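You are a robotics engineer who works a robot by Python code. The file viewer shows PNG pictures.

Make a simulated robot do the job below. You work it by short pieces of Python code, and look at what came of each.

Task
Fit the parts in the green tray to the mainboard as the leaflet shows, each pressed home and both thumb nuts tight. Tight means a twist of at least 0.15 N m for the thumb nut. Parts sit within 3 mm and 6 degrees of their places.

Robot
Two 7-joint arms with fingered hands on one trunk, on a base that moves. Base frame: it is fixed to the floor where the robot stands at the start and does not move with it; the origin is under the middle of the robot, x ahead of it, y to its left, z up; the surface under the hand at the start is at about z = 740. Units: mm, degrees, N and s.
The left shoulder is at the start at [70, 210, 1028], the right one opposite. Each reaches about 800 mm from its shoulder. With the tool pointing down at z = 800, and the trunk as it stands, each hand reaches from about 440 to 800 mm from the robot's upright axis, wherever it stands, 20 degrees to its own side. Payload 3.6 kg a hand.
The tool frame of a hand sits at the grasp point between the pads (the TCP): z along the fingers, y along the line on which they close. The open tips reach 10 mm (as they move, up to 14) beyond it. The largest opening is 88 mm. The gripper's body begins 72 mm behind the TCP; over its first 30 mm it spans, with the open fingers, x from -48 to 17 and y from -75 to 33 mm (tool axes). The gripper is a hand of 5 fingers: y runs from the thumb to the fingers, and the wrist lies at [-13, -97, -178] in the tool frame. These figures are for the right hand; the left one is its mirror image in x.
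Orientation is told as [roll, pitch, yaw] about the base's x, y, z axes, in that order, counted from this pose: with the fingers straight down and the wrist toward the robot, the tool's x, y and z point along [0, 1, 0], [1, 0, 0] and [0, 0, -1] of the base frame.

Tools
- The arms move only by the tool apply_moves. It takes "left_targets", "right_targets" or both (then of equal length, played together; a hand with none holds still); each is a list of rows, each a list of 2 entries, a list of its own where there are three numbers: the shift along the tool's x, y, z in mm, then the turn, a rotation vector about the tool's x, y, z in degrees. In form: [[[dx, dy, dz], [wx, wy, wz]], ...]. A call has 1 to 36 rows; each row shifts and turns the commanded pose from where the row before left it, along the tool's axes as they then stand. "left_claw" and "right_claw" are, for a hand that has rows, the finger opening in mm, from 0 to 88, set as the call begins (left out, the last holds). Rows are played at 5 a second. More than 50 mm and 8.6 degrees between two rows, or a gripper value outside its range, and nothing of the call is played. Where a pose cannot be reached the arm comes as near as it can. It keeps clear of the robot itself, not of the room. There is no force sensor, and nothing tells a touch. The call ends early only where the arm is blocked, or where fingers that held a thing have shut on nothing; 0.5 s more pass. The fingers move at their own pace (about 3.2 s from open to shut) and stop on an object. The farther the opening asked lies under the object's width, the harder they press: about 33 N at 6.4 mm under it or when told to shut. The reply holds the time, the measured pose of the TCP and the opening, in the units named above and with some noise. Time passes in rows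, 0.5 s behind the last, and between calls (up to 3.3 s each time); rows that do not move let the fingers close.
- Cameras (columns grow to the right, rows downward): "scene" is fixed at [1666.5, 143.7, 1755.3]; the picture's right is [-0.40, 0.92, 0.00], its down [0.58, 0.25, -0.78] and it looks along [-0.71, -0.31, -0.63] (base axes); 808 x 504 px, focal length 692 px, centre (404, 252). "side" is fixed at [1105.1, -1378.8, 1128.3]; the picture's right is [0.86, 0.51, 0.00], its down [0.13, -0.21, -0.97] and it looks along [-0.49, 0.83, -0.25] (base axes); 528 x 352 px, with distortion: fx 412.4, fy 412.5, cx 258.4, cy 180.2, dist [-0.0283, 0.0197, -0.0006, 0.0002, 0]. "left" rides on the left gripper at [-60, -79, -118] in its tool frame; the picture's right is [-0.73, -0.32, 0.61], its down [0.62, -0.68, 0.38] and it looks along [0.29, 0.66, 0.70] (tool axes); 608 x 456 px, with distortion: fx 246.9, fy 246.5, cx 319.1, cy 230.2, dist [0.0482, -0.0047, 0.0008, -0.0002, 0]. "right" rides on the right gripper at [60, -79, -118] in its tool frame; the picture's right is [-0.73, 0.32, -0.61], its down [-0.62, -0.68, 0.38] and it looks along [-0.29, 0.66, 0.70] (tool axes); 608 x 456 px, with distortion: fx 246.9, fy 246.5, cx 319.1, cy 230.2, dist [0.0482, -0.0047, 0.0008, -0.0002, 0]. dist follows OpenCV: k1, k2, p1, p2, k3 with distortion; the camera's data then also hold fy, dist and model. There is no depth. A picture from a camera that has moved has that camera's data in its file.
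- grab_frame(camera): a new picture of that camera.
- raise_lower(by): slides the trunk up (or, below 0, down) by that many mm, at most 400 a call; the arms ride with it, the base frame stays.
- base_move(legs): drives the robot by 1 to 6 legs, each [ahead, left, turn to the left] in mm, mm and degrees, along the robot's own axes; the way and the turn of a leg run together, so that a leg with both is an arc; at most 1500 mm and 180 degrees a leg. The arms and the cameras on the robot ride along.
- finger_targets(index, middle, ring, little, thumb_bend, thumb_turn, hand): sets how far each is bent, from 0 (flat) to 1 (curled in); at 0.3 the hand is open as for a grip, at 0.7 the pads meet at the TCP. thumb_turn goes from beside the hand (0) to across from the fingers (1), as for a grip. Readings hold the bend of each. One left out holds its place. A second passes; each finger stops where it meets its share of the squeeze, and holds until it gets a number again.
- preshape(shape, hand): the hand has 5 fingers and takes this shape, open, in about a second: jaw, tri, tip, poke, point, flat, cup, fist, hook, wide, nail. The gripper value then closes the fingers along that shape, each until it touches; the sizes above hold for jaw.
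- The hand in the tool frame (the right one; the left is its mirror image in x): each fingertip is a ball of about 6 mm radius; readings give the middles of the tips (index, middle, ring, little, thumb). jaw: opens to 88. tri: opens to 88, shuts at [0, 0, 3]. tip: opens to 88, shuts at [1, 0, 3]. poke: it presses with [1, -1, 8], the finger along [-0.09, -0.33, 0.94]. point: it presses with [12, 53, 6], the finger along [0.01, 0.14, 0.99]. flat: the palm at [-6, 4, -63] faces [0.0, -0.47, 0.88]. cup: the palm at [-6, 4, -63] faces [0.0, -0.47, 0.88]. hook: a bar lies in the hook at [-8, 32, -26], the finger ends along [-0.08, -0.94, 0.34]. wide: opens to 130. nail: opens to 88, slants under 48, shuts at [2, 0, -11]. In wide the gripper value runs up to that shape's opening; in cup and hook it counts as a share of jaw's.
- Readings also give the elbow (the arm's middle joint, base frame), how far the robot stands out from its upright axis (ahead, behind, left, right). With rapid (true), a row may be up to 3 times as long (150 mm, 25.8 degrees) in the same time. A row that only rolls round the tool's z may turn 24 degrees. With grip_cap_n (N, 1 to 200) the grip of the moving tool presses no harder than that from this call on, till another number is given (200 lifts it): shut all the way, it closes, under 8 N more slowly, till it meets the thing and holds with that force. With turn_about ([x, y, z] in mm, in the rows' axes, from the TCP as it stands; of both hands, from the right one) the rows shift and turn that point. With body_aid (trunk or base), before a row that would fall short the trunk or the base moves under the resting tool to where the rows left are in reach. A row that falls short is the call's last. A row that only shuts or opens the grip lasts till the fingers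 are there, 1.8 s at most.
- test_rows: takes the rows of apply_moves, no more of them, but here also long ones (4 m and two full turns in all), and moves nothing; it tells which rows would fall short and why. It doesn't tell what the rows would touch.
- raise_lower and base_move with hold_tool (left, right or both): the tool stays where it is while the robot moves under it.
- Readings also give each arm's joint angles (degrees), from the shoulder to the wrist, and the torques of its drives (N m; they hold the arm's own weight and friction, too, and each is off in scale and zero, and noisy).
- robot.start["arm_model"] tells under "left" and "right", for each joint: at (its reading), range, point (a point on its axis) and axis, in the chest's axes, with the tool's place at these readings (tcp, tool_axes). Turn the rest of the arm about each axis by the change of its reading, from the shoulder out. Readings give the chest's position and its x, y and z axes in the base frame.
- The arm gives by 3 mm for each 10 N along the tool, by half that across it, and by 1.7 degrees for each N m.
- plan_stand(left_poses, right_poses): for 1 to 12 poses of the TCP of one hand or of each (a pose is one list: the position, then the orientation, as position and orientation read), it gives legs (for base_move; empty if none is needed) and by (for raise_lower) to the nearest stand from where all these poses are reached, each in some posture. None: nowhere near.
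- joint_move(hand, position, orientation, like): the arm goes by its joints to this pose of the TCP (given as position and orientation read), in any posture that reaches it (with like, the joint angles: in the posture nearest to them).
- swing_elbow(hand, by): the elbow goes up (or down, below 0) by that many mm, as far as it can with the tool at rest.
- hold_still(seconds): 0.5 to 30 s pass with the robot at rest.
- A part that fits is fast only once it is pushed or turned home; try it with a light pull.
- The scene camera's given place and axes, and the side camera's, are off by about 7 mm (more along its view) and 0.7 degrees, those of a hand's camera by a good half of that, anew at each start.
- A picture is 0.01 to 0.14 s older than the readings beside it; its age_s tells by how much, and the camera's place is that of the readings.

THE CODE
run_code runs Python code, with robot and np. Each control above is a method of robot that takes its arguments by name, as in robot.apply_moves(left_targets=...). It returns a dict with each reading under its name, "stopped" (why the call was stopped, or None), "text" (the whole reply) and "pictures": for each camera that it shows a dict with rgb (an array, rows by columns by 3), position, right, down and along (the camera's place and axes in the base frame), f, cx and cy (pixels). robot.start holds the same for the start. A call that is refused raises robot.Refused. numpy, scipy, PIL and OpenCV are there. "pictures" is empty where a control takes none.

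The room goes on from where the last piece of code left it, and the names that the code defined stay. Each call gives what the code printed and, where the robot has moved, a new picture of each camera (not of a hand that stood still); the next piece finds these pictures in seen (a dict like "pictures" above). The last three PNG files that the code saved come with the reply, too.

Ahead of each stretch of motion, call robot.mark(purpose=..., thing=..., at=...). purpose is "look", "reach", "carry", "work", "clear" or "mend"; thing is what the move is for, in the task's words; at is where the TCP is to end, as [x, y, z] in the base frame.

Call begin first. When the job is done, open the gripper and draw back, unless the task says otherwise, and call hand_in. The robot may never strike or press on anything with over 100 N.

Request:
begin()

```text
The code runs in /workdir/runs/start0.
t: 0.0
left_position: [547.0, 154.7, 1062.3]
left_orientation: [-0.1, 0.1, -0.1]
left_finger_gap: 87.6
left_shape: jaw
left_bend: [0.3, 0.3, 0.3, 0.3, 0.3, 0.97]
left_fingertips: [[-4.7, 49.4, 1.9], [8.8, 49.9, 2.4], [22.7, 49.7, 0.6], [36.2, 47.8, -16.7], [0.2, -48.9, 1.1]]
left_joint angles: [126.0, 41.7, -98.6, 98.3, 87.9, -80.9, 56.9]
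left_joint torques: [11.57, -1.91, 6.23, -2.84, -0.48, 0.33, 0.02]
left_elbow: [274.2, 392.6, 1169.0]
right_position: [504.2, -262.9, 1002.7]
right_orientation: [0.0, 0.1, 0.0]
right_finger_gap: 87.6
right_shape: jaw
right_bend: [0.3, 0.3, 0.3, 0.3, 0.3, 0.97]
right_fingertips: [[5.6, 49.0, 2.3], [-9.1, 49.3, 3.1], [-23.0, 50.2, 0.1], [-36.3, 48.6, -15.6], [0.0, -49.7, 0.9]]
right_joint angles: [116.8, 65.1, -92.6, 114.3, 81.0, -80.9, 50.1]
right_joint torques: [9.45, -3.21, 5.35, -0.62, -0.26, 0.36, 0.09]
right_elbow: [211.8, -475.8, 1096.6]
trunk travel left (down, up): [-564.0, 376.0]
robot x, y, heading: [1.1, -1.2, 0.1]
stands out: [611.0, 267.0, 461.0, 543.0]
chest position: [2.5, -0.5, 1027.9]
chest axes: [[1.0, 0.0, -0.0027], [0.0, 1.0, 0.0004], [0.0027, -0.0004, 1.0]]
at 0 s; pictures: scene, right, left, side
```

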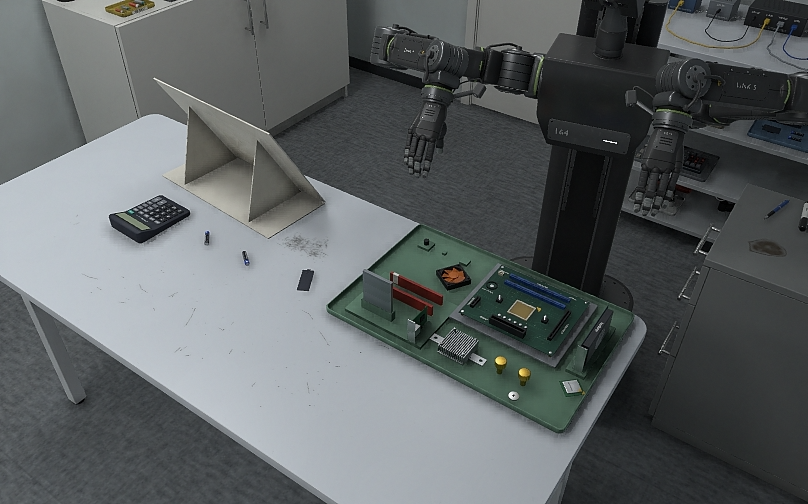

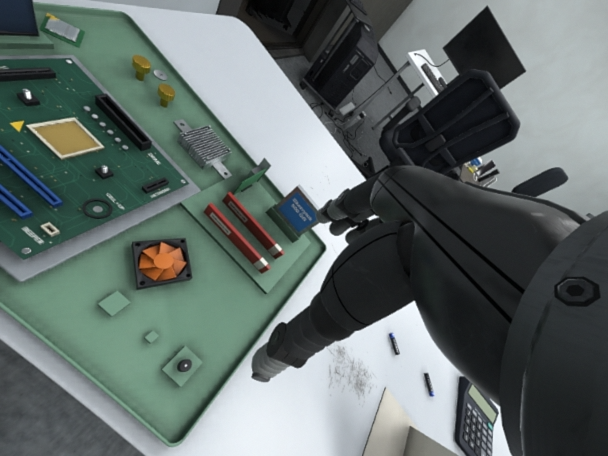

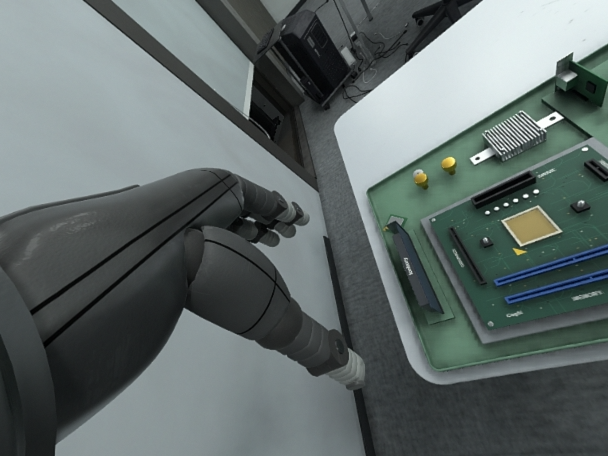

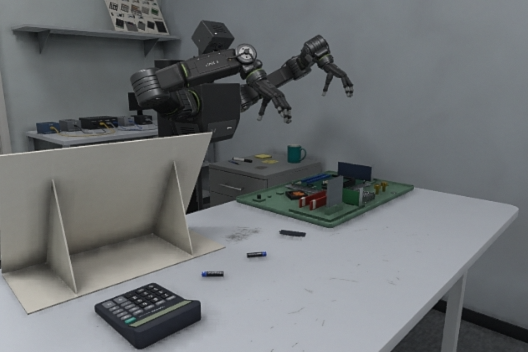

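```python
import cv2, numpy as np
from PIL import Image
s=robot.start
print(s.keys())
for k,v in s['pictures'].items():
    print(k,{a:b for a,b in v.items() if a!='rgb'})
print(s['arm_model'])
def crop(p,box,sc,name):
    im=p['rgb'] if isinstance(p,dict) else p
    x0,y0,x1,y1=box
    c=cv2.resize(im[y0:y1,x0:x1],None,fx=sc,fy=sc,interpolation=cv2.INTER_CUBIC)
    Image.fromarray(c).save(name)
P0=s['pictures']
crop(P0['scene'],(320,210,650,440),4,'a.png')
crop(P0['right'],(0,0,340,456),3,'b.png')
crop(P0['left'],(350,30,608,390),4,'c.png')
```

```text
dict_keys(['stopped', 'text', 't', 'left_position', 'left_orientation', 'left_finger_gap', 'left_shape', 'left_bend', 'left_fingertips', 'left_joint angles', 'left_joint torques', 'left_elbow', 'right_position', 'right_orientation', 'right_finger_gap', 'right_shape', 'right_bend', 'right_fingertips', 'right_joint angles', 'right_joint torques', 'right_elbow', 'trunk travel left (down, up)', 'robot x, y, heading', 'stands out', 'chest position', 'chest axes', 'pictures', 'arm_model'])
scene {'position': array([1666.5,  143.7, 1755.3]), 'right': array([-0.3972,  0.9177,  0.    ]), 'down': array([ 0.5795,  0.2508, -0.7754]), 'along': array([-0.7116, -0.308 , -0.6314]), 'f': 692.4, 'cx': 404.0, 'cy': 252.0, 'age_s': 0.041}
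right {'position': array([ 426.2, -203.2, 1119.3]), 'right': array([ 0.3233, -0.7257,  0.6073]), 'down': array([-0.6814, -0.6239, -0.3827]), 'along': array([ 0.6566, -0.2901, -0.6962]), 'f': 246.9, 'cx': 319.1, 'cy': 230.2, 'fy': 246.5, 'dist': array([ 0.0482, -0.0047,  0.0008, -0.0002,  0.    ]), 'model': 'radial', 'age_s': 0.04}
left {'position': array([ 468.4,   95.8, 1180. ]), 'right': array([-0.3236, -0.7261, -0.6067]), 'down': array([-0.6824,  0.6233, -0.3819]), 'along': array([ 0.6554,  0.2904, -0.6972]), 'f': 246.9, 'cx': 319.1, 'cy': 230.2, 'fy': 246.5, 'dist': array([ 0.0482, -0.0047,  0.0008, -0.0002,  0.    ]), 'model': 'radial', 'age_s': 0.042}
side {'position': array([ 1105.1, -1378.8,  1128.3]), 'right': array([0.8612, 0.5083, 0.    ]), 'down': array([ 0.1263, -0.2139, -0.9687]), 'along': array([-0.4924,  0.8342, -0.2484]), 'f': 412.4, 'cx': 258.4, 'cy': 180.2, 'fy': 412.5, 'dist': array([-0.0283,  0.0197, -0.0006,  0.0002,  0.    ]), 'model': 'radial', 'age_s': 0.05}
{'left': {'at': [125.98, 41.66, -98.6, 98.28, 87.87, -80.92, 56.89], 'range': [[-66.0, 170.0], [-23.0, 147.0], [-147.0, 147.0], [2.0, 144.0], [-164.0, 164.0], [-81.0, 81.0], [-172.0, 172.0]], 'point': [[67.3, 142.8, 0.3], [67.3, 210.7, 0.2], [122.8, 271.9, 40.7], [270.4, 393.2, 143.1], [339.3, 332.3, 175.6], [443.4, 168.6, 215.4], [476.7, 168.5, 171.5]], 'axis': [[0.0, -1.0, 0.0004], [-0.5896, 0.0004, 0.8077], [-0.6034, -0.6649, -0.4402], [0.5027, 0.1113, -0.8572], [-0.5257, 0.8266, -0.2009], [-0.667, -0.5471, -0.5057], [-0.6043, 0.0003, 0.7968]], 'slides': [False, False, False, False, False, False, False], 'tcp': [540.9, 155.9, 37.9], 'tool_axes': [[-0.0006, 1.0, -0.0009], [1.0, 0.0006, 0.0031], [0.0031, -0.0009, -1.0]]}, 'right': {'at': [116.76, 65.08, -92.61, 114.33, 81.01, -80.93, 50.07],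 'range': [[-66.0, 170.0], [-23.0, 147.0], [-147.0, 147.0], [2.0, 144.0], [-164.0, 164.0], [-81.0, 81.0], [-172.0, 172.0]], 'point': [[67.3, -141.9, 0.4], [67.3, -209.8, 0.4], [101.8, -293.3, 18.0], [206.6, -475.8, 69.8], [282.4, -424.2, 103.3], [401.3, -274.2, 154.4], [434.6, -274.2, 110.6]], 'axis': [[0.0, -1.0, 0.0004], [0.4527, -0.0004, -0.8917], [0.3757, -0.9068, 0.1912], [-0.4154, 0.0196, 0.9094], [0.6, 0.7573, 0.2578], [0.6104, -0.6417, 0.4645], [0.6053, -0.0004, -0.796]], 'slides': [False, False, False, False, False, False, False], 'tcp': [498.9, -261.7, -23.0], 'tool_axes': [[0.0, 1.0, -0.0005], [1.0, 0.0, 0.0044], [0.0044, -0.0005, -1.0]]}}
at 0 s; pictures: a.png, b.png, c.png
```

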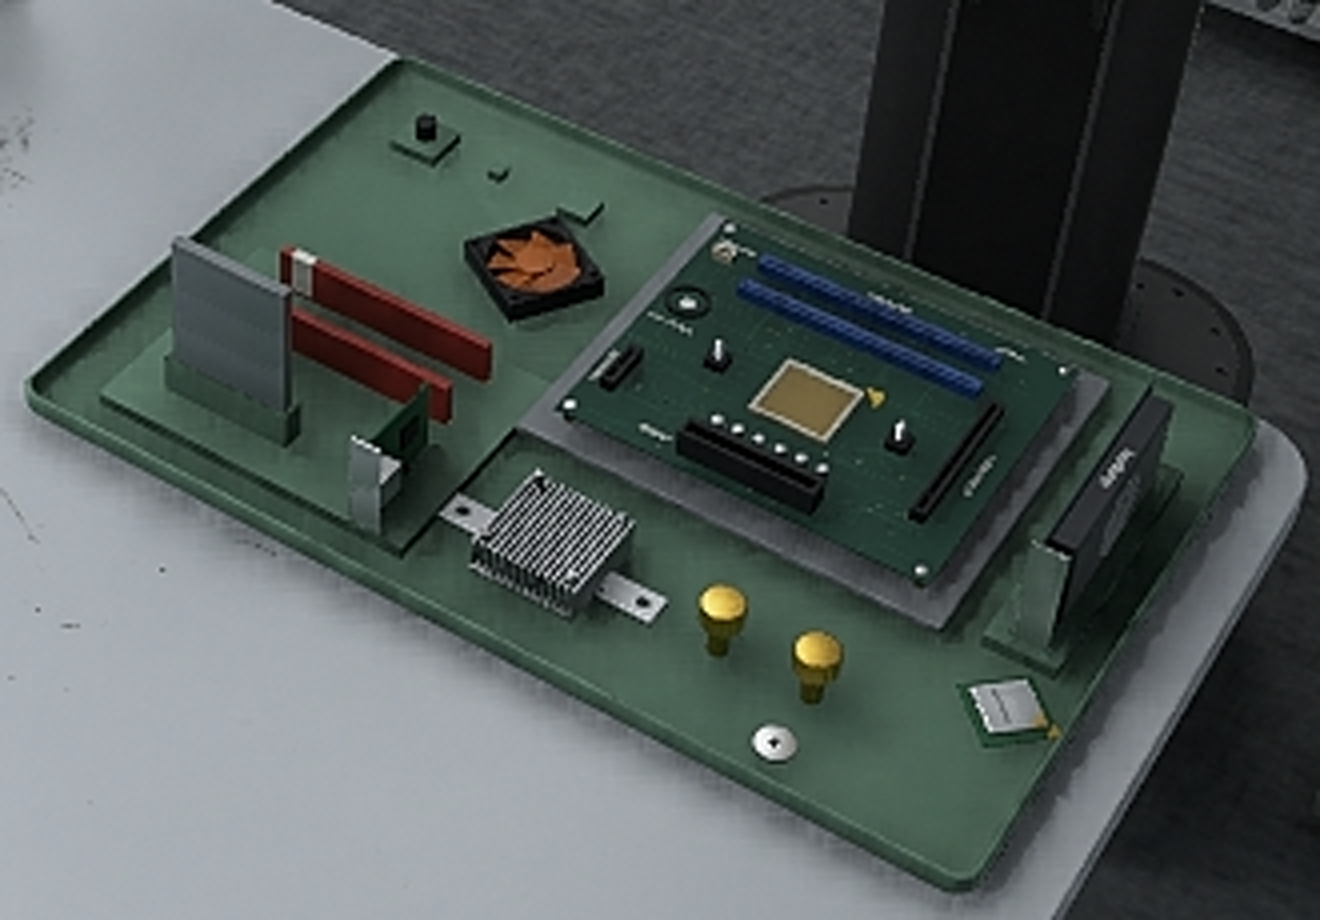

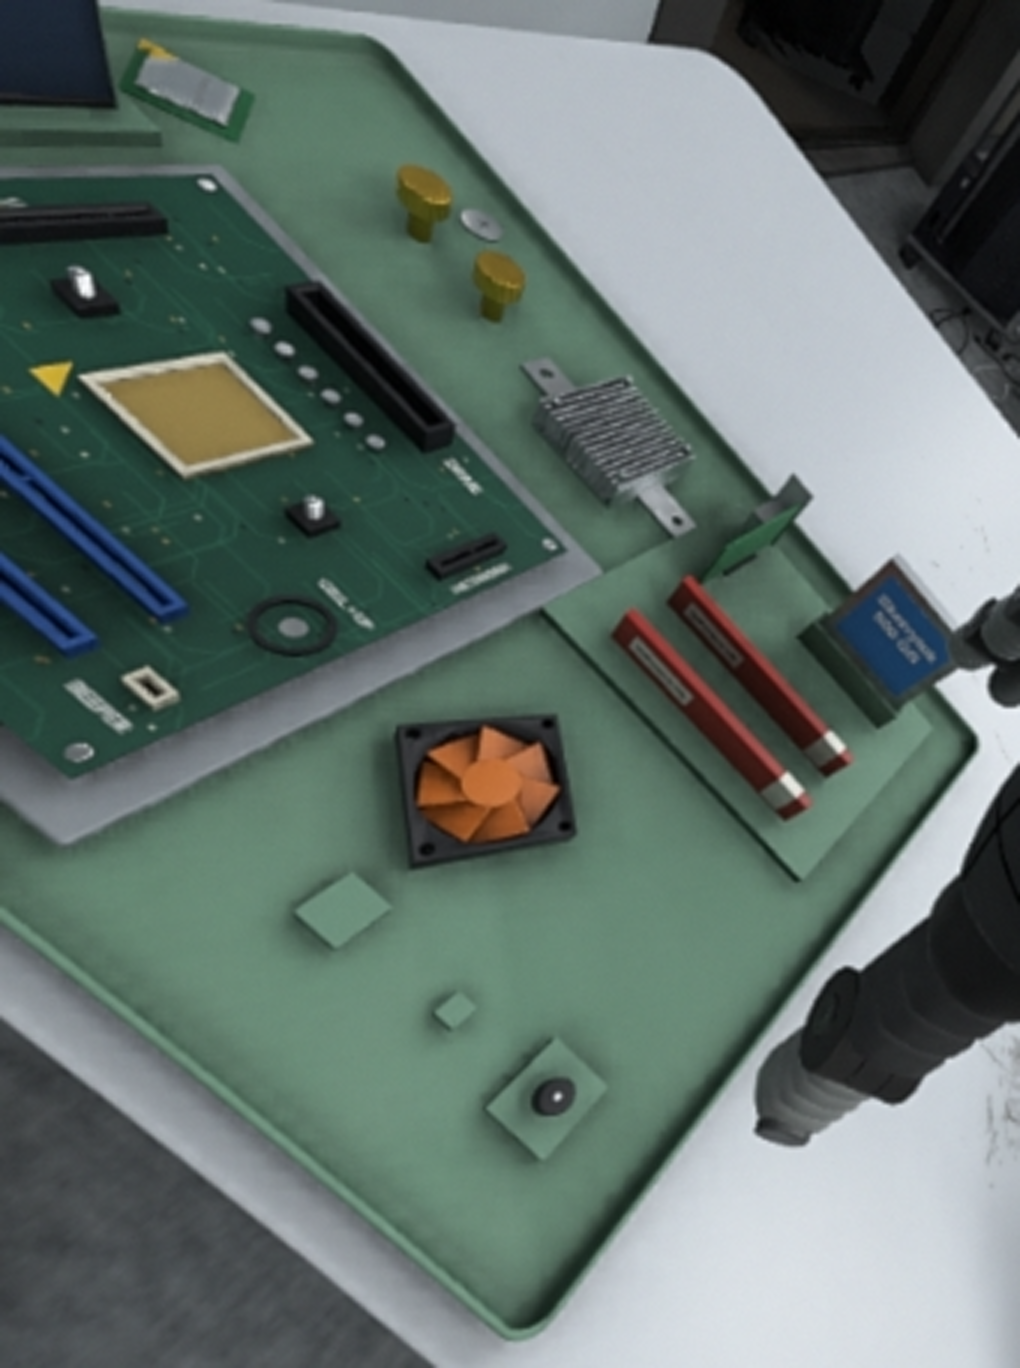

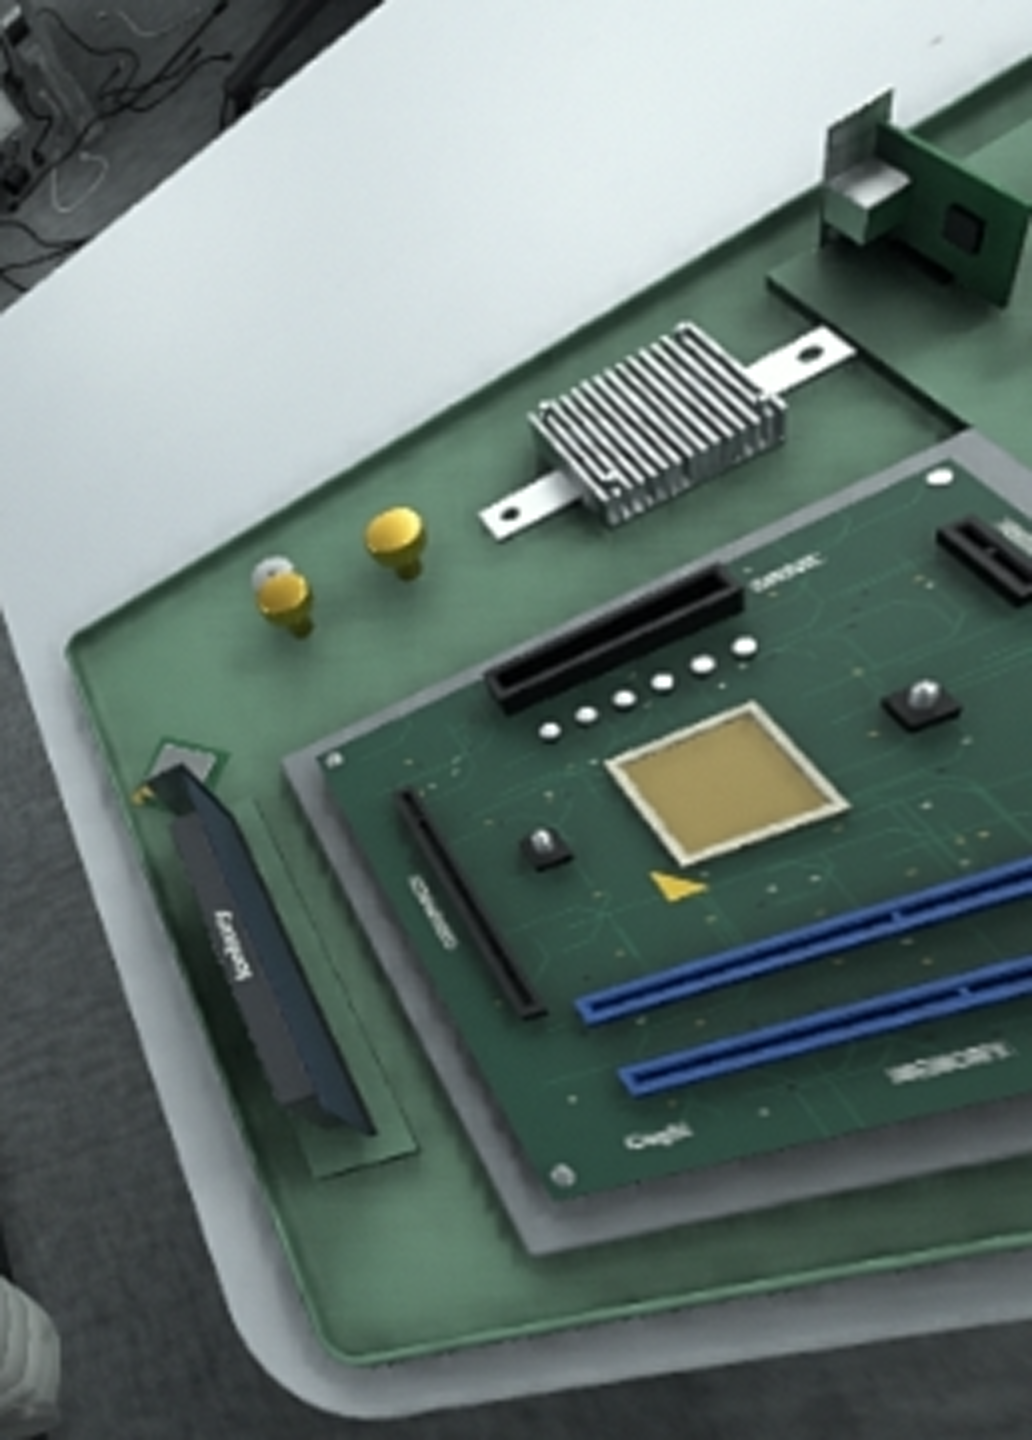

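```python
from scipy.spatial.transform import Rotation as Rot
from scipy.optimize import least_squares
np.set_printoptions(precision=2,suppress=True,linewidth=160)
R0=np.array([[0,1,0],[1,0,0],[0,0,-1.]]).T
def ori2R(o): return Rot.from_euler('xyz',o,degrees=True).as_matrix()@R0
def R2ori(R): return Rot.from_matrix(R@R0.T).as_euler('xyz',degrees=True)
def Kd(p):
    K=np.array([[p['f'],0,p['cx']],[0,p.get('fy',p['f']),p['cy']],[0,0,1.]])
    return K,np.array(p.get('dist',np.zeros(5)),float)
def camR(p): return np.array([p['right'],p['down'],p['along']]).T
def ray(p,uv):
    K,d=Kd(p)
    n=cv2.undistortPointsIter(np.array(uv,float).reshape(-1,1,2),K,d,None,None,(3,50,1e-9)).reshape(-1,2)[0]
    r=camR(p)@np.array([n[0],n[1],1]); return np.array(p['position'],float),r/np.linalg.norm(r)
def onz(p,uv,z):
    o,r=ray(p,uv); return o+r*(z-o[2])/r[2]
def proj(p,X):
    X=np.array(X,float); sh=X.shape
    c=(X.reshape(-1,3)-p['position'])@camR(p)
    K,d=Kd(p)
    x=c[:,0]/c[:,2];y=c[:,1]/c[:,2];r2=x*x+y*y
    k=1+d[0]*r2+d[1]*r2*r2
    xd=x*k+2*d[2]*x*y+d[3]*(r2+2*x*x); yd=y*k+d[2]*(r2+2*y*y)+2*d[3]*x*y
    uv=np.stack([K[0,0]*xd+K[0,2],K[1,1]*yd+K[1,2]],1)
    uv[(c[:,2]<=0)|(r2>6)]=-1e4
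    return uv.reshape(sh[:-1]+(2,))
def tri(obs):
    A=np.zeros((3,3));b=np.zeros(3)
    for p,uv in obs:
        o,r=ray(p,uv);M=np.eye(3)-np.outer(r,r);A+=M;b+=M@o
    X=np.linalg.solve(A,b)
    return X,[np.round(proj(p,X)-uv,1) for p,uv in obs]
sc,sd,pr,pl=P0['scene'],P0['side'],P0['right'],P0['left']
print('leaflet top near',tri([(sc,(269,133)),(sd,(212,132))]))
print('leaflet base',onz(sc,(325,203),742),onz(sc,(268,238),742),onz(sc,(163,176),742))
X,_=tri([(sc,(269,133)),(sd,(212,132))])
print(onz(sc,(154,78),X[2]))
S=lambda u,v:(320+(u+.5)/4-.5,210+(v+.5)/4-.5)
Rr=lambda u,v:((u+.5)/3-.5,(v+.5)/3-.5)
L=lambda u,v:(350+(u+.5)/4-.5,30+(v+.5)/4-.5)
for n,a,b,c in [('screw far right',(570,404),(550,544),(939,477)),('screw far left',(921,570),(207,184),(334,760)),('sock tri corner',(864,383),(81,377),(684,866)),('sock2',(790,359),(186,476),(850,805)),('nut1',(723,602),(499,270),(395,531)),('nut2',(818,649),(425,187),(284,592)),('hs hole R',(463,510),(677,521),(811,353)),('hs hole L',(642,602),(546,373),(510,513))]:
    print(n,tri([(sc,S(*a)),(pr,Rr(*b)),(pl,L(*c))]),tri([(pr,Rr(*b)),(pl,L(*c))]))
```

```text
leaflet top near (array([ 560.5 , -655.1 , 1005.55]), [array([-0. , -0.5]), array([0.2, 0.4])])
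leaflet base [ 423.37 -612.86  742.  ] [ 604.52 -668.17  742.  ] [  485.02 -1071.15   742.  ]
[  440.55 -1062.6   1005.55]
screw far right (array([ 662.79, -136.44,  756.64]), [array([10.4,  0.6]), array([12.4,  8.1]), array([-1.1, -2.6])]) (array([ 648.16, -121.94,  778.06]), [array([ 0.6, -0.4]), array([0.4, 0.6])])
screw far left (array([703.12,  59.53, 761.92]), [array([12.1, -1.4]), array([17.7, 11.9]), array([ 3. , -2.6])]) (array([691.57,  67.6 , 776.74]), [array([ 1.8, -0.8]), array([0.7, 1.2])])
sock tri corner (array([593.12,   2.03, 766.78]), [array([11.7, -0.7]), array([20.8, 11.3]), array([ 5. , -5.2])]) (array([586.67,  13.29, 777.31]), [array([ 1. , -0.4]), array([0.5, 0.6])])
sock2 (array([585.66, -40.38, 761.83]), [array([10.9, -0.8]), array([19.5, 10.6]), array([ 2.6, -4.5])]) (array([577.43, -29.33, 777.35]), [array([ 0.9, -0.4]), array([0.5, 0.6])])
nut1 (array([772.94, -21.15, 771.6 ]), [array([11.4, -0.3]), array([12.7,  9.2]), array([ 1.1, -1.4])]) (array([754.82, -12.06, 790.29]), [array([ 1.5, -0.9]), array([0.7, 1.3])])
nut2 (array([783.04,  27.55, 772.49]), [array([11.5, -0.8]), array([13.5,  9.6]), array([ 1.8, -1.1])]) (array([766.25,  34.79, 789.62]), [array([ 1.9, -1.2]), array([0.9, 1.6])])
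hs hole R (array([ 741.7 , -165.87,  739.82]), [array([9.9, 1.2]), array([9.8, 6.7]), array([-1.9, -1.2])]) (array([ 721.28, -150.02,  764.02]), [array([ 0.7, -0.5]), array([0.5, 0.9])])
hs hole L (array([763.78, -62.27, 742.48]), [array([11.1,  0.2]), array([11.5,  7.9]), array([ 0.5, -1.5])]) (array([745.18, -51.42, 763.23]), [array([ 1.2, -0.8]), array([0.7, 1.2])])
at 0 s; pictures: none, as the robot has not moved
```

```python
AM=s['arm_model']
def fk(hand,q,full=False):
    m=AM[hand];R=np.eye(3);t=np.zeros(3);pts=[];axs=[]
    for i in range(7):
        a=np.array(m['axis'][i]);a/=np.linalg.norm(a);p=np.array(m['point'][i])
        pts.append(R@p+t);axs.append(R@a)
        Ri=Rot.from_rotvec(a*np.radians(q[i]-m['at'][i])).as_matrix()
        t=t+R@(p-Ri@p);R=R@Ri
    P=R@np.array(m['tcp'])+t;T=R@np.array(m['tool_axes']).T
    return (P,T,np.array(pts),np.array(axs)) if full else (P,T)
def ik(hand,P,R,chest,q0=None,heading=0,w=0.02):
    m=AM[hand];rg=np.array(m['range'])
    q0=np.clip(np.array(m['at'] if q0 is None else q0,float),rg[:,0]+.01,rg[:,1]-.01)
    C=Rot.from_euler('z',heading,degrees=True).as_matrix()
    Pc=C.T@(np.array(P)-chest);Rc=C.T@R
    def f(q):
        p,T=fk(hand,q)
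        return np.r_[p-Pc,5*Rot.from_matrix(T@Rc.T).as_rotvec(degrees=True),w*(q-q0)]
    r=least_squares(f,q0,bounds=(rg[:,0],rg[:,1]))
    return r.x,np.linalg.norm(r.fun[:3]),np.linalg.norm(r.fun[3:6])/5
# hand-camera nominal mounts
MT={}
for h in('left','right'):
    R=ori2R(s[h+'_orientation']);p=P0[h]
    MT[h]=(R.T@(p['position']-s[h+'_position']),R.T@camR(p));print(MT[h])
def vcam(h,P,R):
    c=dict(P0[h]);C=R@MT[h][1]
    c.update(position=np.array(P)+R@MT[h][0],right=C[:,0],down=C[:,1],along=C[:,2]);return c
LF=np.array([[423,-600,745],[560,-642,1005],[440,-1050,1005],[303,-1007,745.]])
def edgepts(Q,n=12): return np.concatenate([np.linspace(Q[i],Q[(i+1)%len(Q)],n) for i in range(len(Q))])
im=pr['rgb'].copy()
cands=[([250,-800,900],[0,-10,-20]),([230,-780,900],[0,0,-30]),([260,-800,930],[0,-25,-40]),([220,-800,920],[0,-20,-45]),([240,-720,920],[0,-10,-50])]
for (P,o),col in zip(cands,[(255,0,0),(0,255,0),(0,0,255),(255,255,0),(255,0,255)]):
    R=ori2R(o);c=vcam('right',P,R)
    uv=proj(c,edgepts(LF));cv2.polylines(im,[uv.astype(np.int32)],True,col,1)
    n=np.cross(LF[1]-LF[0],LF[3]-LF[0]);n/=np.linalg.norm(n);n*=-np.sign(n[0])
    print(P,o,'tcp dist',(P-LF[0])@n,'cam',(c['position']-LF[0])@n,ik('right',P,R,np.array(s['chest position'])))
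crop(im,(0,0,608,456),2,'a.png')
```

```text
(array([ -59.24,  -78.7 , -117.46]), array([[-0.73,  0.62,  0.29],
       [-0.32, -0.68,  0.66],
       [ 0.61,  0.38,  0.7 ]]))
(array([  59.7 ,  -78.2 , -116.46]), array([[-0.73, -0.62, -0.29],
       [ 0.32, -0.68,  0.66],
       [-0.61,  0.38,  0.7 ]]))
[250, -800, 900] [0, -10, -20] tcp dist 170.60504994762417 cam 301.1480870776268 (array([126.29, 109.05, -92.4 ,  52.59,  90.55, -71.26, -41.24]), np.float64(0.020754239252805857), np.float64(0.0034001914851656857))
[230, -780, 900] [0, 0, -30] tcp dist 192.35985412349785 cam 302.8803008232259 (array([117.07, 111.85, -87.58,  63.61,  81.38, -75.33, -21.74]), np.float64(0.012627171304093899), np.float64(0.0021852616290875195))
[260, -800, 930] [0, -25, -40] tcp dist 176.68415387178078 cam 287.17261268820465 (array([120.28, 121.41, -91.92,  79.07,  75.94, -48.59,  -7.31]), np.float64(0.009092643920581987), np.float64(0.0021367427141409743))
[220, -800, 920] [0, -20, -45] tcp dist 205.45989161982803 cam 307.5254219520204 (array([117.19, 124.38, -88.73,  80.86,  72.51, -53.72,  -2.72]), np.float64(0.007727997508265683), np.float64(0.001742027507534033))
[240, -720, 920] [0, -10, -50] tcp dist 208.47336544305148 cam 299.3200398238456 (array([111.85, 125.71, -87.08,  99.38,  63.48, -68.38,  21.25]), np.float64(0.004617676159018981), np.float64(0.0008494647832786131))
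at 0 s; pictures: a.png
```

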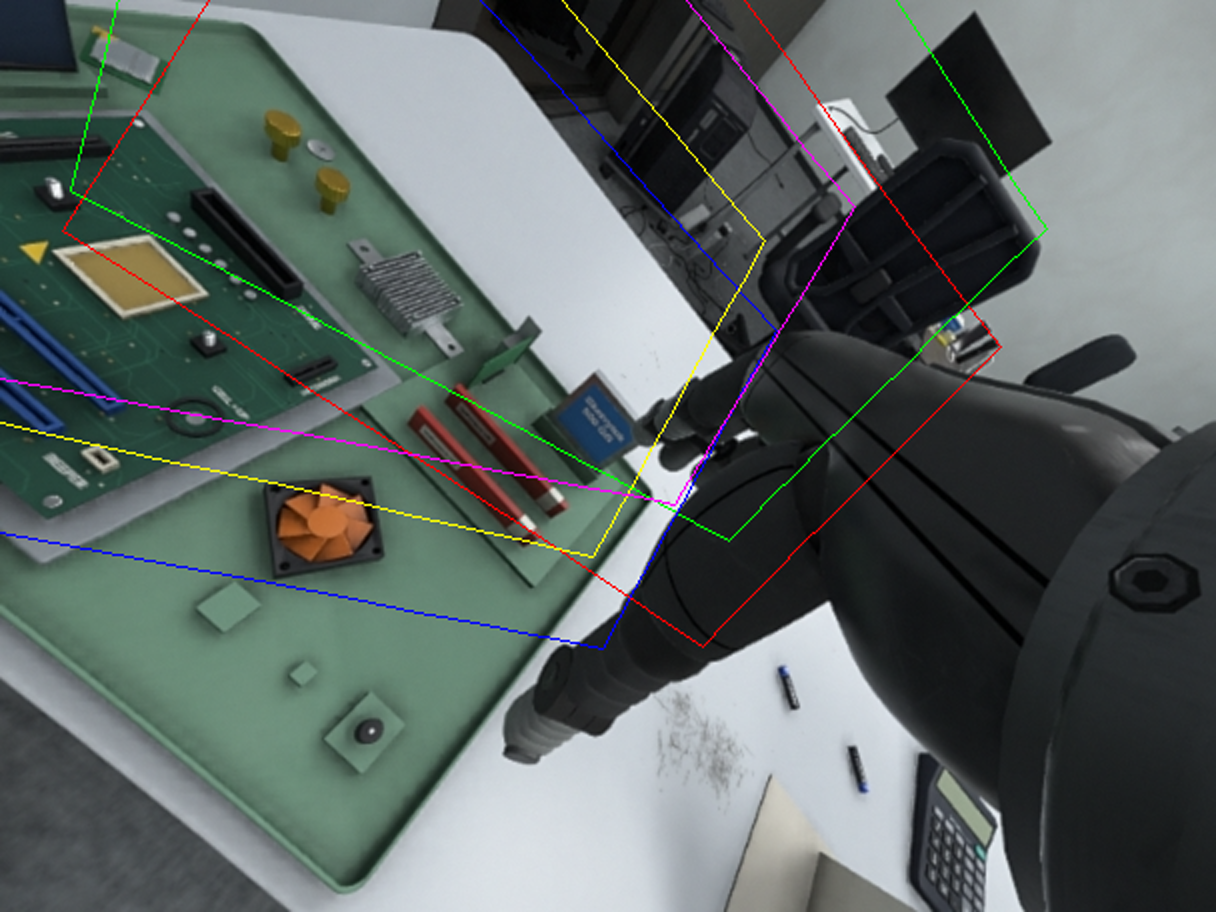

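```python
from scipy.ndimage import distance_transform_edt, map_coordinates
free=np.zeros((456+800,608+800),np.uint8)
poly=np.array([(0,0),(608,0),(608,205),(470,178),(390,160),(315,205),(330,270),(275,325),(248,365),(255,456),(0,456)])+400
cv2.fillPoly(free,[poly.astype(np.int32)],1)
SD=distance_transform_edt(free)-distance_transform_edt(1-free)
E=edgepts(LF);ex=(LF[3]-LF[0]);ex/=np.linalg.norm(ex);ey=LF[1]-LF[0];ey/=np.linalg.norm(ey)
G=np.array([LF[0]+a*(LF[3]-LF[0])+b*(LF[1]-LF[0]) for a in(.1,.5,.9) for b in(.1,.5,.9)])
def resl(c):
    u=proj(c,G);return np.array([np.linalg.svd(np.array([a,b]))[1][1] for a,b in zip(proj(c,G+ex)-u,proj(c,G+ey)-u)])
def cost(x):
    c=vcam('right',x[:3],ori2R(x[3:]));uv=proj(c,E)+400
    d=map_coordinates(SD,[uv[:,1],uv[:,0]],order=1,mode='nearest')
    return np.r_[np.minimum(d-6,0),60*(1.5-resl(c)),0.1*x[3:]]
im=pr['rgb'].copy()
for x0,col in zip([[200,-750,950,0,-30,-45],[250,-800,980,-20,-40,-40],[200,-700,950,10,-40,-60]],[(255,0,0),(0,255,0),(0,0,255)]):
    r=least_squares(cost,x0,diff_step=1e-3);x=r.x;c=vcam('right',x[:3],ori2R(x[3:]))
    print(x,resl(c),(x[:3]-LF[0])@n,c['position'],ik('right',x[:3],ori2R(x[3:]),np.array(s['chest position'])))
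    cv2.polylines(im,[proj(c,E).astype(np.int32)],True,col,1)
crop(im,(0,0,608,456),1,'a.png')
```

```text
[ 143.01 -907.95  958.27   29.57  -12.04  -35.82] [0.7  0.76 0.82 0.63 0.68 0.72 0.57 0.62 0.64] 261.86678253245384 [  55.64 -851.71 1069.83] (array([ 85.81, 101.13, -41.82,  11.15, 101.57, -80.62, -45.67]), np.float64(73.75881138351605), np.float64(10.447732557771175))
[  220.36 -1004.99   959.77    22.65   -18.08   -11.53] [0.72 0.72 0.73 0.72 0.72 0.73 0.74 0.75 0.76] 173.58096102132419 [ 109.89 -972.01 1059.54] (array([122.85,  92.49, -47.77,  11.12,  72.99, -79.35, -63.67]), np.float64(164.47786478378188), np.float64(23.170324006703552))
[ 195.62 -973.1   832.66   44.51  -14.69  -28.45] [0.75 0.76 0.77 0.77 0.79 0.81 0.83 0.84 0.86] 140.9113174676686 [  82.64 -956.33  933.65] (array([ 142.22,  103.1 , -105.19,   11.12,  116.49,  -74.74,  -50.68]), np.float64(152.97774203942885), np.float64(21.583310342188376))
at 0 s; pictures: a.png
```

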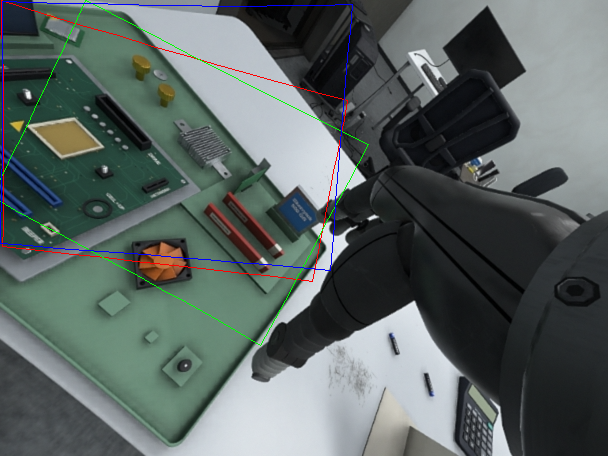

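```python
ch=np.array(s['chest position']);rg=np.array(AM['right']['range']);qs=np.array(AM['right']['at'])
def cost(q):
    P,R=fk('right',q);P=P+ch
    c=vcam('right',P,R);uv=np.clip(proj(c,E)+400,0,1400)
    d=map_coordinates(SD,[uv[:,1],uv[:,0]],order=1,mode='nearest')
    return np.r_[np.minimum(d-6,0),60*(1.5-np.minimum(resl(c),1.3)),0.1*(q-qs),np.minimum((P-LF[0])@n-110,0)]
im=pr['rgb'].copy();rng=np.random.default_rng(0);out=[]
for k in range(14):
    x0=np.array([200,-750,950,0,-40,-45])+rng.normal(size=6)*[40,40,40,35,25,25]
    q0=ik('right',x0[:3],ori2R(x0[3:]),ch)[0]
    r=least_squares(cost,np.clip(q0,rg[:,0]+8.1,rg[:,1]-8.1),bounds=(rg[:,0]+8,rg[:,1]-8),diff_step=1e-3,max_nfev=60)
    out.append((r.cost,r.x))
out.sort(key=lambda a:a[0])
for (cst,q),col in zip(out[:6],[(255,0,0),(0,255,0),(0,0,255),(255,255,0),(255,0,255),(0,255,255)]):
    P,R=fk('right',q);P=P+ch;c=vcam('right',P,R)
    print(round(cst),P,R2ori(R),q,resl(c),(P-LF[0])@n)
    cv2.polylines(im,[proj(c,E).astype(np.int32)],True,col,1)
crop(im,(0,0,608,456),1,'a.png')
```

```text
10851 [ 279.28 -758.35 1081.92] [-51.28  -8.8   21.19] [107.21 113.72 -64.37  79.7   92.78 -65.35 -74.57] [0.99 0.81 0.67 0.87 0.73 0.63 0.74 0.62 0.53] 244.1310705617053
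12045 [ 255.16 -757.01 1071.59] [-47.9   -9.99  12.74] [ 99.71 119.53 -63.16  85.33  91.4  -60.49 -63.31] [0.96 0.81 0.68 0.77 0.67 0.6  0.61 0.53 0.47] 259.7381570906287
12327 [ 211.69 -743.8   983.27] [-67.5  -25.36  31.62] [ 54.99 137.04 -96.81  90.08  57.32  47.32  -6.54] [1.   0.68 0.48 0.98 0.71 0.49 0.84 0.59 0.42] 256.9033358141294
12653 [ 235.01 -735.17 1029.07] [-52.31 -16.98  12.44] [116.95 130.68 -77.28  99.44  86.31 -52.72 -61.53] [1.02 0.8  0.63 0.79 0.66 0.54 0.6  0.5  0.41] 261.55115080349776
12731 [ 124.   -799.97  911.83] [ 32.23 -20.48 -50.72] [ 91.13 128.19 -93.1   53.75 151.19 -54.79 -40.36] [0.81 0.82 0.81 0.64 0.64 0.63 0.51 0.51 0.49] 282.16971455591226
12905 [ 151.5  -762.19  969.63] [ 24.04 -18.6  -53.09] [123.45 130.42 -73.43  79.4   86.22 -72.07  -2.89] [0.8  0.85 0.88 0.6  0.64 0.63 0.44 0.46 0.46] 296.3210229970928
at 0 s; pictures: a.png
```

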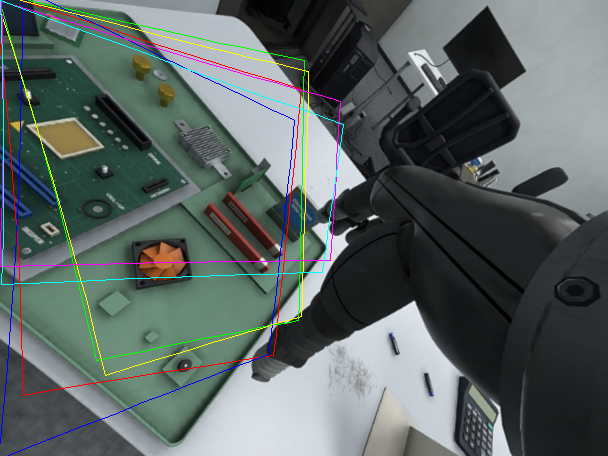

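```python
from scipy.spatial.transform import Slerp
CMD={h:[np.array(s[h+'_position'],float),ori2R(s[h+'_orientation'])] for h in('left','right')}
LAST=s;LOG=[]
def asR(o):
    o=np.array(o,float);return o if o.shape==(3,3) else ori2R(o)
def path(h,wps,step=40,ang=7,blend=25,start=None,ease=True):
    P0_,R0_=start or CMD[h]
    Ps=[P0_];Rs=[R0_]
    for p,o in wps:
        Ps.append(np.array(p,float));Rs.append(Rs[-1] if o is None else asR(o))
    st=np.broadcast_to(step,len(wps));d=[0]
    for i in range(1,len(Ps)):
        a=np.degrees(Rot.from_matrix(Rs[i-1].T@Rs[i]).magnitude())
        d.append(d[-1]+max(np.linalg.norm(Ps[i]-Ps[i-1])/st[i-1],a/ang,1e-3))
    d=np.array(d);T=d[-1];Ps=np.array(Ps);sl=Slerp(d,Rot.from_matrix(Rs))
    if ease and T>2:
        N=int(np.ceil(T+1.0));v=np.ones(N);v[0]=v[-1]=.5
    else:
        N=int(np.ceil(T-1e-6));v=np.ones(max(N,1))
    ts=np.minimum(np.cumsum(v)/v.sum()*T,T)
    return [(np.array([np.interp(t,d,Ps[:,k]) for k in range(3)]),sl(t).as_matrix()) for t in ts]
def torows(h,poses,start=None):
    P,R=start or CMD[h];rows=[]
    for p,r in poses:
        rows.append([(R.T@(p-P)).tolist(),Rot.from_matrix(R.T@r).as_rotvec(degrees=True).tolist()]);P,R=p,r
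    return rows
def rep(r,h):
    print(h,'t',r['t'],'stop',r['stopped'],'pos',r[h+'_position'],'ori',r[h+'_orientation'],'gap',r[h+'_finger_gap'],'| cmd',CMD[h][0],R2ori(CMD[h][1]))
    print('   q',r[h+'_joint angles'],'tau',r[h+'_joint torques'],'chest',r['chest position'])
def play(h,poses,claw=None,cap=None,quiet=False,**kw):
    global LAST
    for i in range(0,len(poses),36):
        ps=poses[i:i+36];a={h+'_targets':torows(h,ps)}
        if claw is not None and i==0:a[h+'_claw']=float(claw)
        if cap is not None and i==0:a['grip_cap_n']=cap
        r=robot.apply_moves(**a,**kw);LAST=r;CMD[h]=[ps[-1][0].copy(),ps[-1][1].copy()];LOG.append((h,r,list(CMD[h])))
        if r['stopped']:
            print(r['text']);break
    if not quiet:rep(r,h)
    return r
def go(h,wps,claw=None,cap=None,step=40,ang=7,hold=0,quiet=False,**kw):
    ps=path(h,wps,step,ang);ps+=[ps[-1]]*hold
    return play(h,ps,claw,cap,quiet,**kw)
def test(h,wps,**kw):
    ps=path(h,wps,**kw);print(len(ps),robot.test_rows(**{h+'_targets':torows(h,ps[:36])})['text'])
W=[([279,-758,1082],[-51,-9,21])]
test('right',W)
```

```text
15 right hand would fall short: row 5, 6, 7, 8, 9, 10, 11, 12, 13, 14, 15 (row 5: joint 1, 6 at its end (1 is at the shoulder); short by 28.0 mm and 3.0 degrees; another posture of the arm reaches the last pose; with body_aid the robot looks for a place from which the rows are in reach)
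right fingertips at the last pose, as now bent (base frame): [[323.0, -738.0, 1085.0], [326.0, -747.0, 1095.0], [327.0, -754.0, 1107.0], [320.0, -752.0, 1127.0], [232.0, -776.0, 1073.0]]
at 0 s; pictures: scene, side
```

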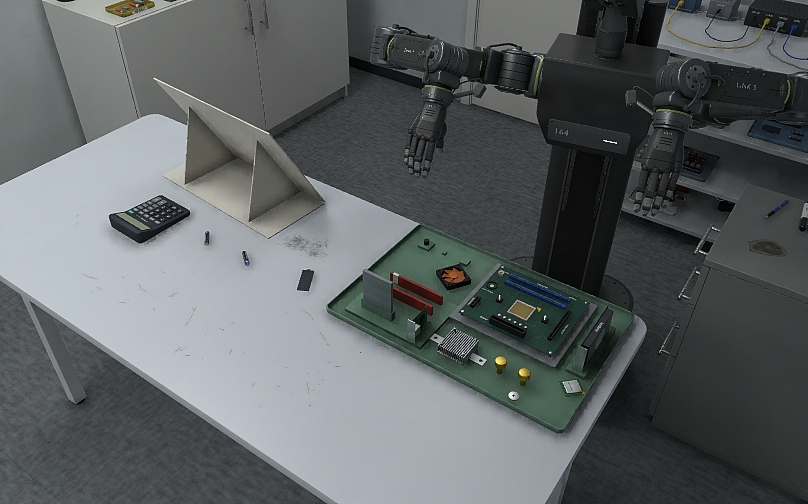

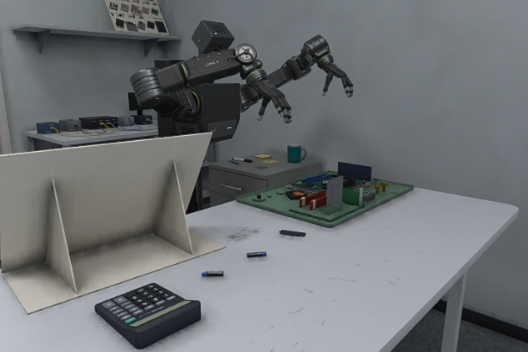

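```python
qg=out[0][1]
W=[]
for t in np.linspace(0,1,7)[1:]:
    P,R=fk('right',qs+(qg-qs)*t);W.append((P+ch,R2ori(Rot.from_matrix(R).as_matrix())));print(W[-1])
test('right',W)
```

```text
(array([ 507.45, -335.69, 1026.  ]), array([-3.02, -3.82,  6.24]))
(array([ 499.82, -418.84, 1043.12]), array([-8.4 , -7.91, 11.6 ]))
(array([ 475.27, -507.84, 1056.35]), array([-16.41, -11.38,  16.1 ]))
(array([ 431.17, -597.93, 1066.44]), array([-26.76, -13.13,  19.6 ]))
(array([ 365.89, -683.53, 1074.51]), array([-38.71, -12.36,  21.56]))
(array([ 279.28, -758.35, 1081.92]), array([-51.28,  -8.8 ,  21.19]))
16 every row is in reach
right fingertips at the last pose, as now bent (base frame): [[324.0, -738.0, 1084.0], [327.0, -747.0, 1095.0], [327.0, -754.0, 1107.0], [321.0, -752.0, 1127.0], [233.0, -776.0, 1074.0]]
at 0 s; pictures: scene, side
```

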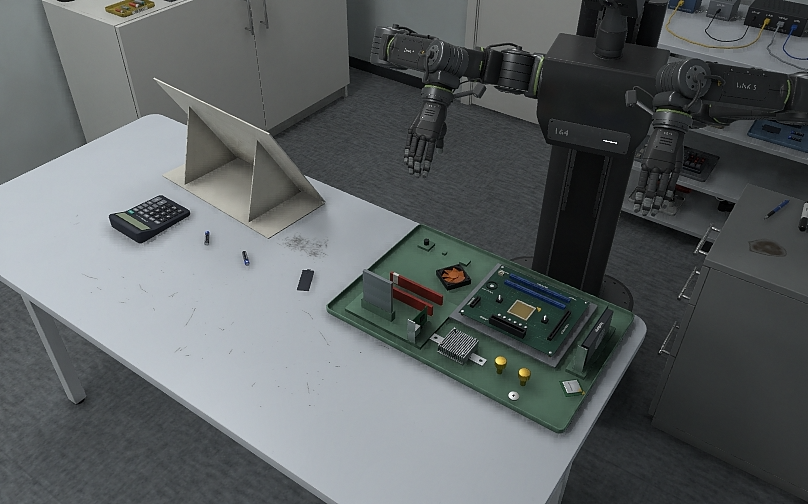

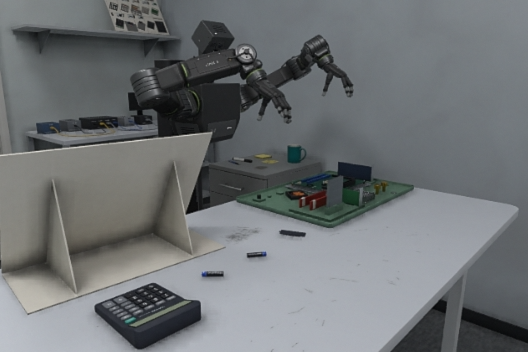

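```python
def snap(cam,n=5):
    fr=[robot.grab_frame(camera=cam) for _ in range(n)]
    ps=[f['pictures'][cam] for f in fr];p=dict(ps[-1])
    p['rgb']=np.clip(np.mean([q['rgb'].astype(float) for q in ps],0)+.5,0,255).astype(np.uint8)
    for k in('position','right','down','along'):p[k]=np.mean([q[k] for q in ps],0)
    p['cam']=cam;p['rd']=[{k:v for k,v in f.items() if k!='pictures'} for f in fr]
    return p
V={}
for c in('scene','side','left','right'):V[c+'0']=snap(c,6)
print(V['left0']['rd'][0]);print([V[c+'0']['position'] for c in('left','right')])
robot.mark(purpose='look',thing='leaflet',at=[279,-758,1082])
r=go('right',W)
V['leaf']=snap('right',6)
def rectify(p,O,ex,ey,w,h,sc):
    u,v=np.meshgrid(np.arange(int(w*sc))/sc,np.arange(int(h*sc))/sc)
    X=np.array(O)+u[...,None]*np.array(ex)+v[...,None]*np.array(ey)
    m=proj(p,X).astype(np.float32)
    return cv2.remap(p['rgb'],m[...,0],m[...,1],cv2.INTER_CUBIC)
Image.fromarray(rectify(V['leaf'],LF[1]-30*ex+30*ey,ex,-ey,490,360,3)).save('a.png')
```

```text
{'stopped': None, 'text': 'taken', 'taken': ''}
[array([ 468.4,   95.8, 1180. ]), array([ 426.2, -203.2, 1119.3])]
right t 4.5 stop None pos [277.3, -758.5, 1082.4] ori [-51.3, -8.8, 21.0] gap 87.6 | cmd [ 279.28 -758.35 1081.92] [-51.28  -8.8   21.19]
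   q [115.7, 112.6, -67.0, 80.4, 88.2, -69.5, -74.2] tau [-1.21, -5.86, 4.58, 2.94, 0.36, 0.69, 0.15] chest [1.8, -1.9, 1028.2]
at 5 s; pictures: scene, right, side, a.png
```

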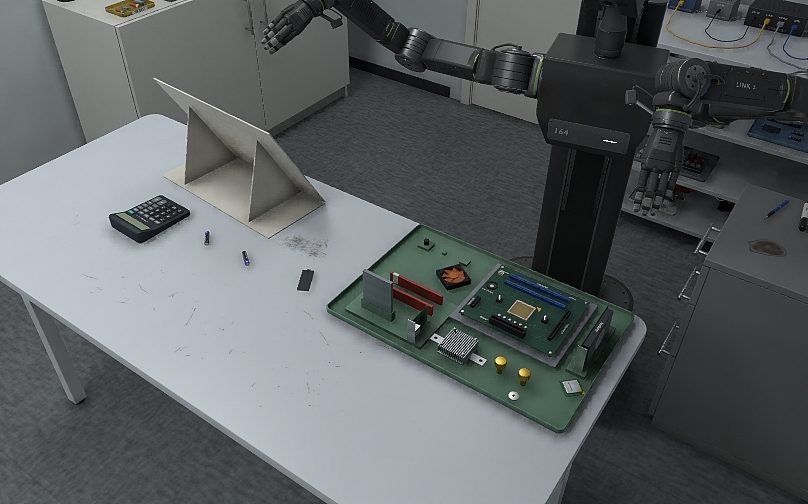

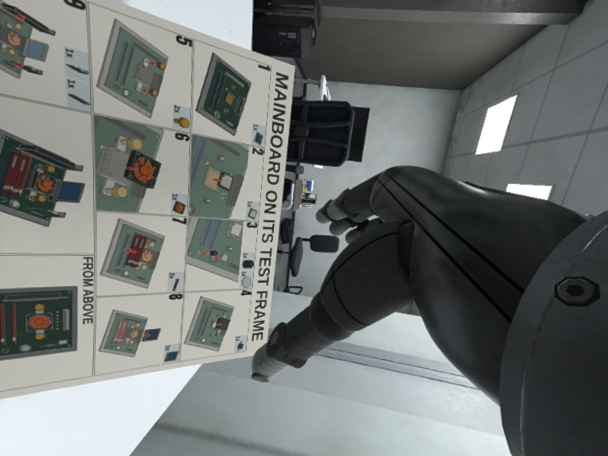

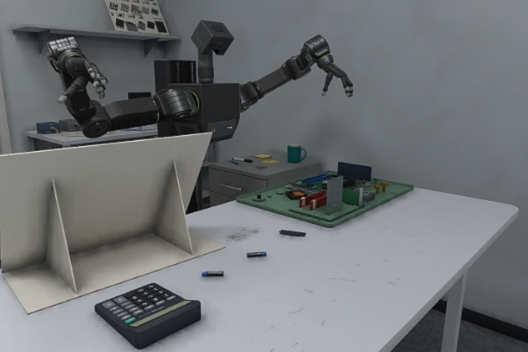

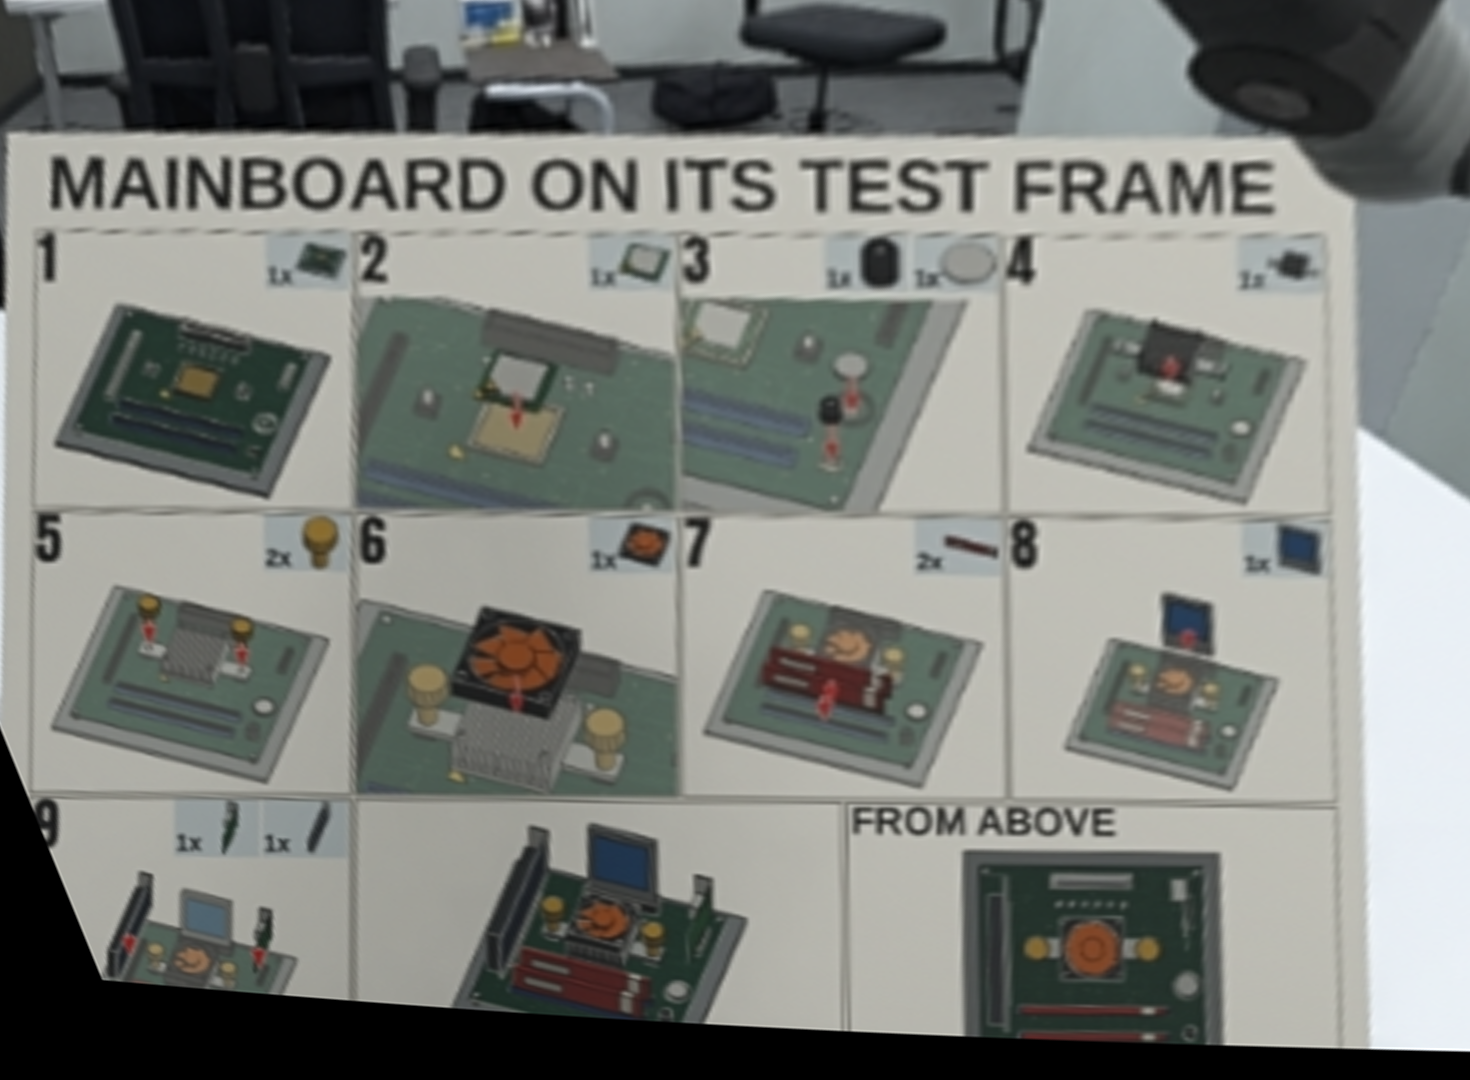

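```python
O=LF[1]-30*ex+30*ey
Image.fromarray(rectify(V['leaf'],O+115*ex-75*ey,ex,-ey,225,195,6)).save('a.png')
Image.fromarray(rectify(V['leaf'],O+0*ex-255*ey,ex,-ey,450,100,4)).save('b.png')
LF2=np.array([O+0*ex-385*ey,O+2*ex-43*ey,O+452*ex-46*ey,O+457*ex-385*ey])
print(LF2)
im=V['leaf']['rgb'].copy()
for (P,o),col in zip([([279,-758,1030],[-45,-4,21]),([300,-760,1020],[-42,0,18]),([320,-740,1020],[-38,2,12]),([300,-760,1000],[-38,0,12])],[(255,0,0),(0,255,0),(0,0,255),(255,255,0)]):
    c=vcam('right',P,ori2R(o));cv2.polylines(im,[proj(c,edgepts(LF2)).astype(np.int32)],True,col,1)
    print(ik('right',P,ori2R(o),ch,r['right_joint angles']))
crop(im,(0,0,608,456),1,'c.png')
```

```text
[[  404.66  -563.     694.09]
 [  561.92  -613.3    993.61]
 [  433.27 -1044.51   990.99]
 [  275.42 -1001.35   694.09]]
(array([114.02, 113.57, -73.16,  79.03,  89.89, -70.1 , -74.73]), np.float64(0.0004931718644868591), np.float64(5.745172824591264e-05))
(array([110.69, 109.39, -73.65,  77.03,  85.57, -70.74, -69.4 ]), np.float64(0.0005664967233221707), np.float64(0.00014491766077613245))
(array([108.38, 106.42, -73.09,  80.68,  79.1 , -73.64, -55.73]), np.float64(0.0018035301877236285), np.float64(0.0005619605719768682))
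(array([109.42, 109.79, -76.13,  78.29,  82.85, -69.39, -60.71]), np.float64(0.001358584128557208), np.float64(0.0003992775850515496))
at 5 s; pictures: a.png, b.png, c.png
```

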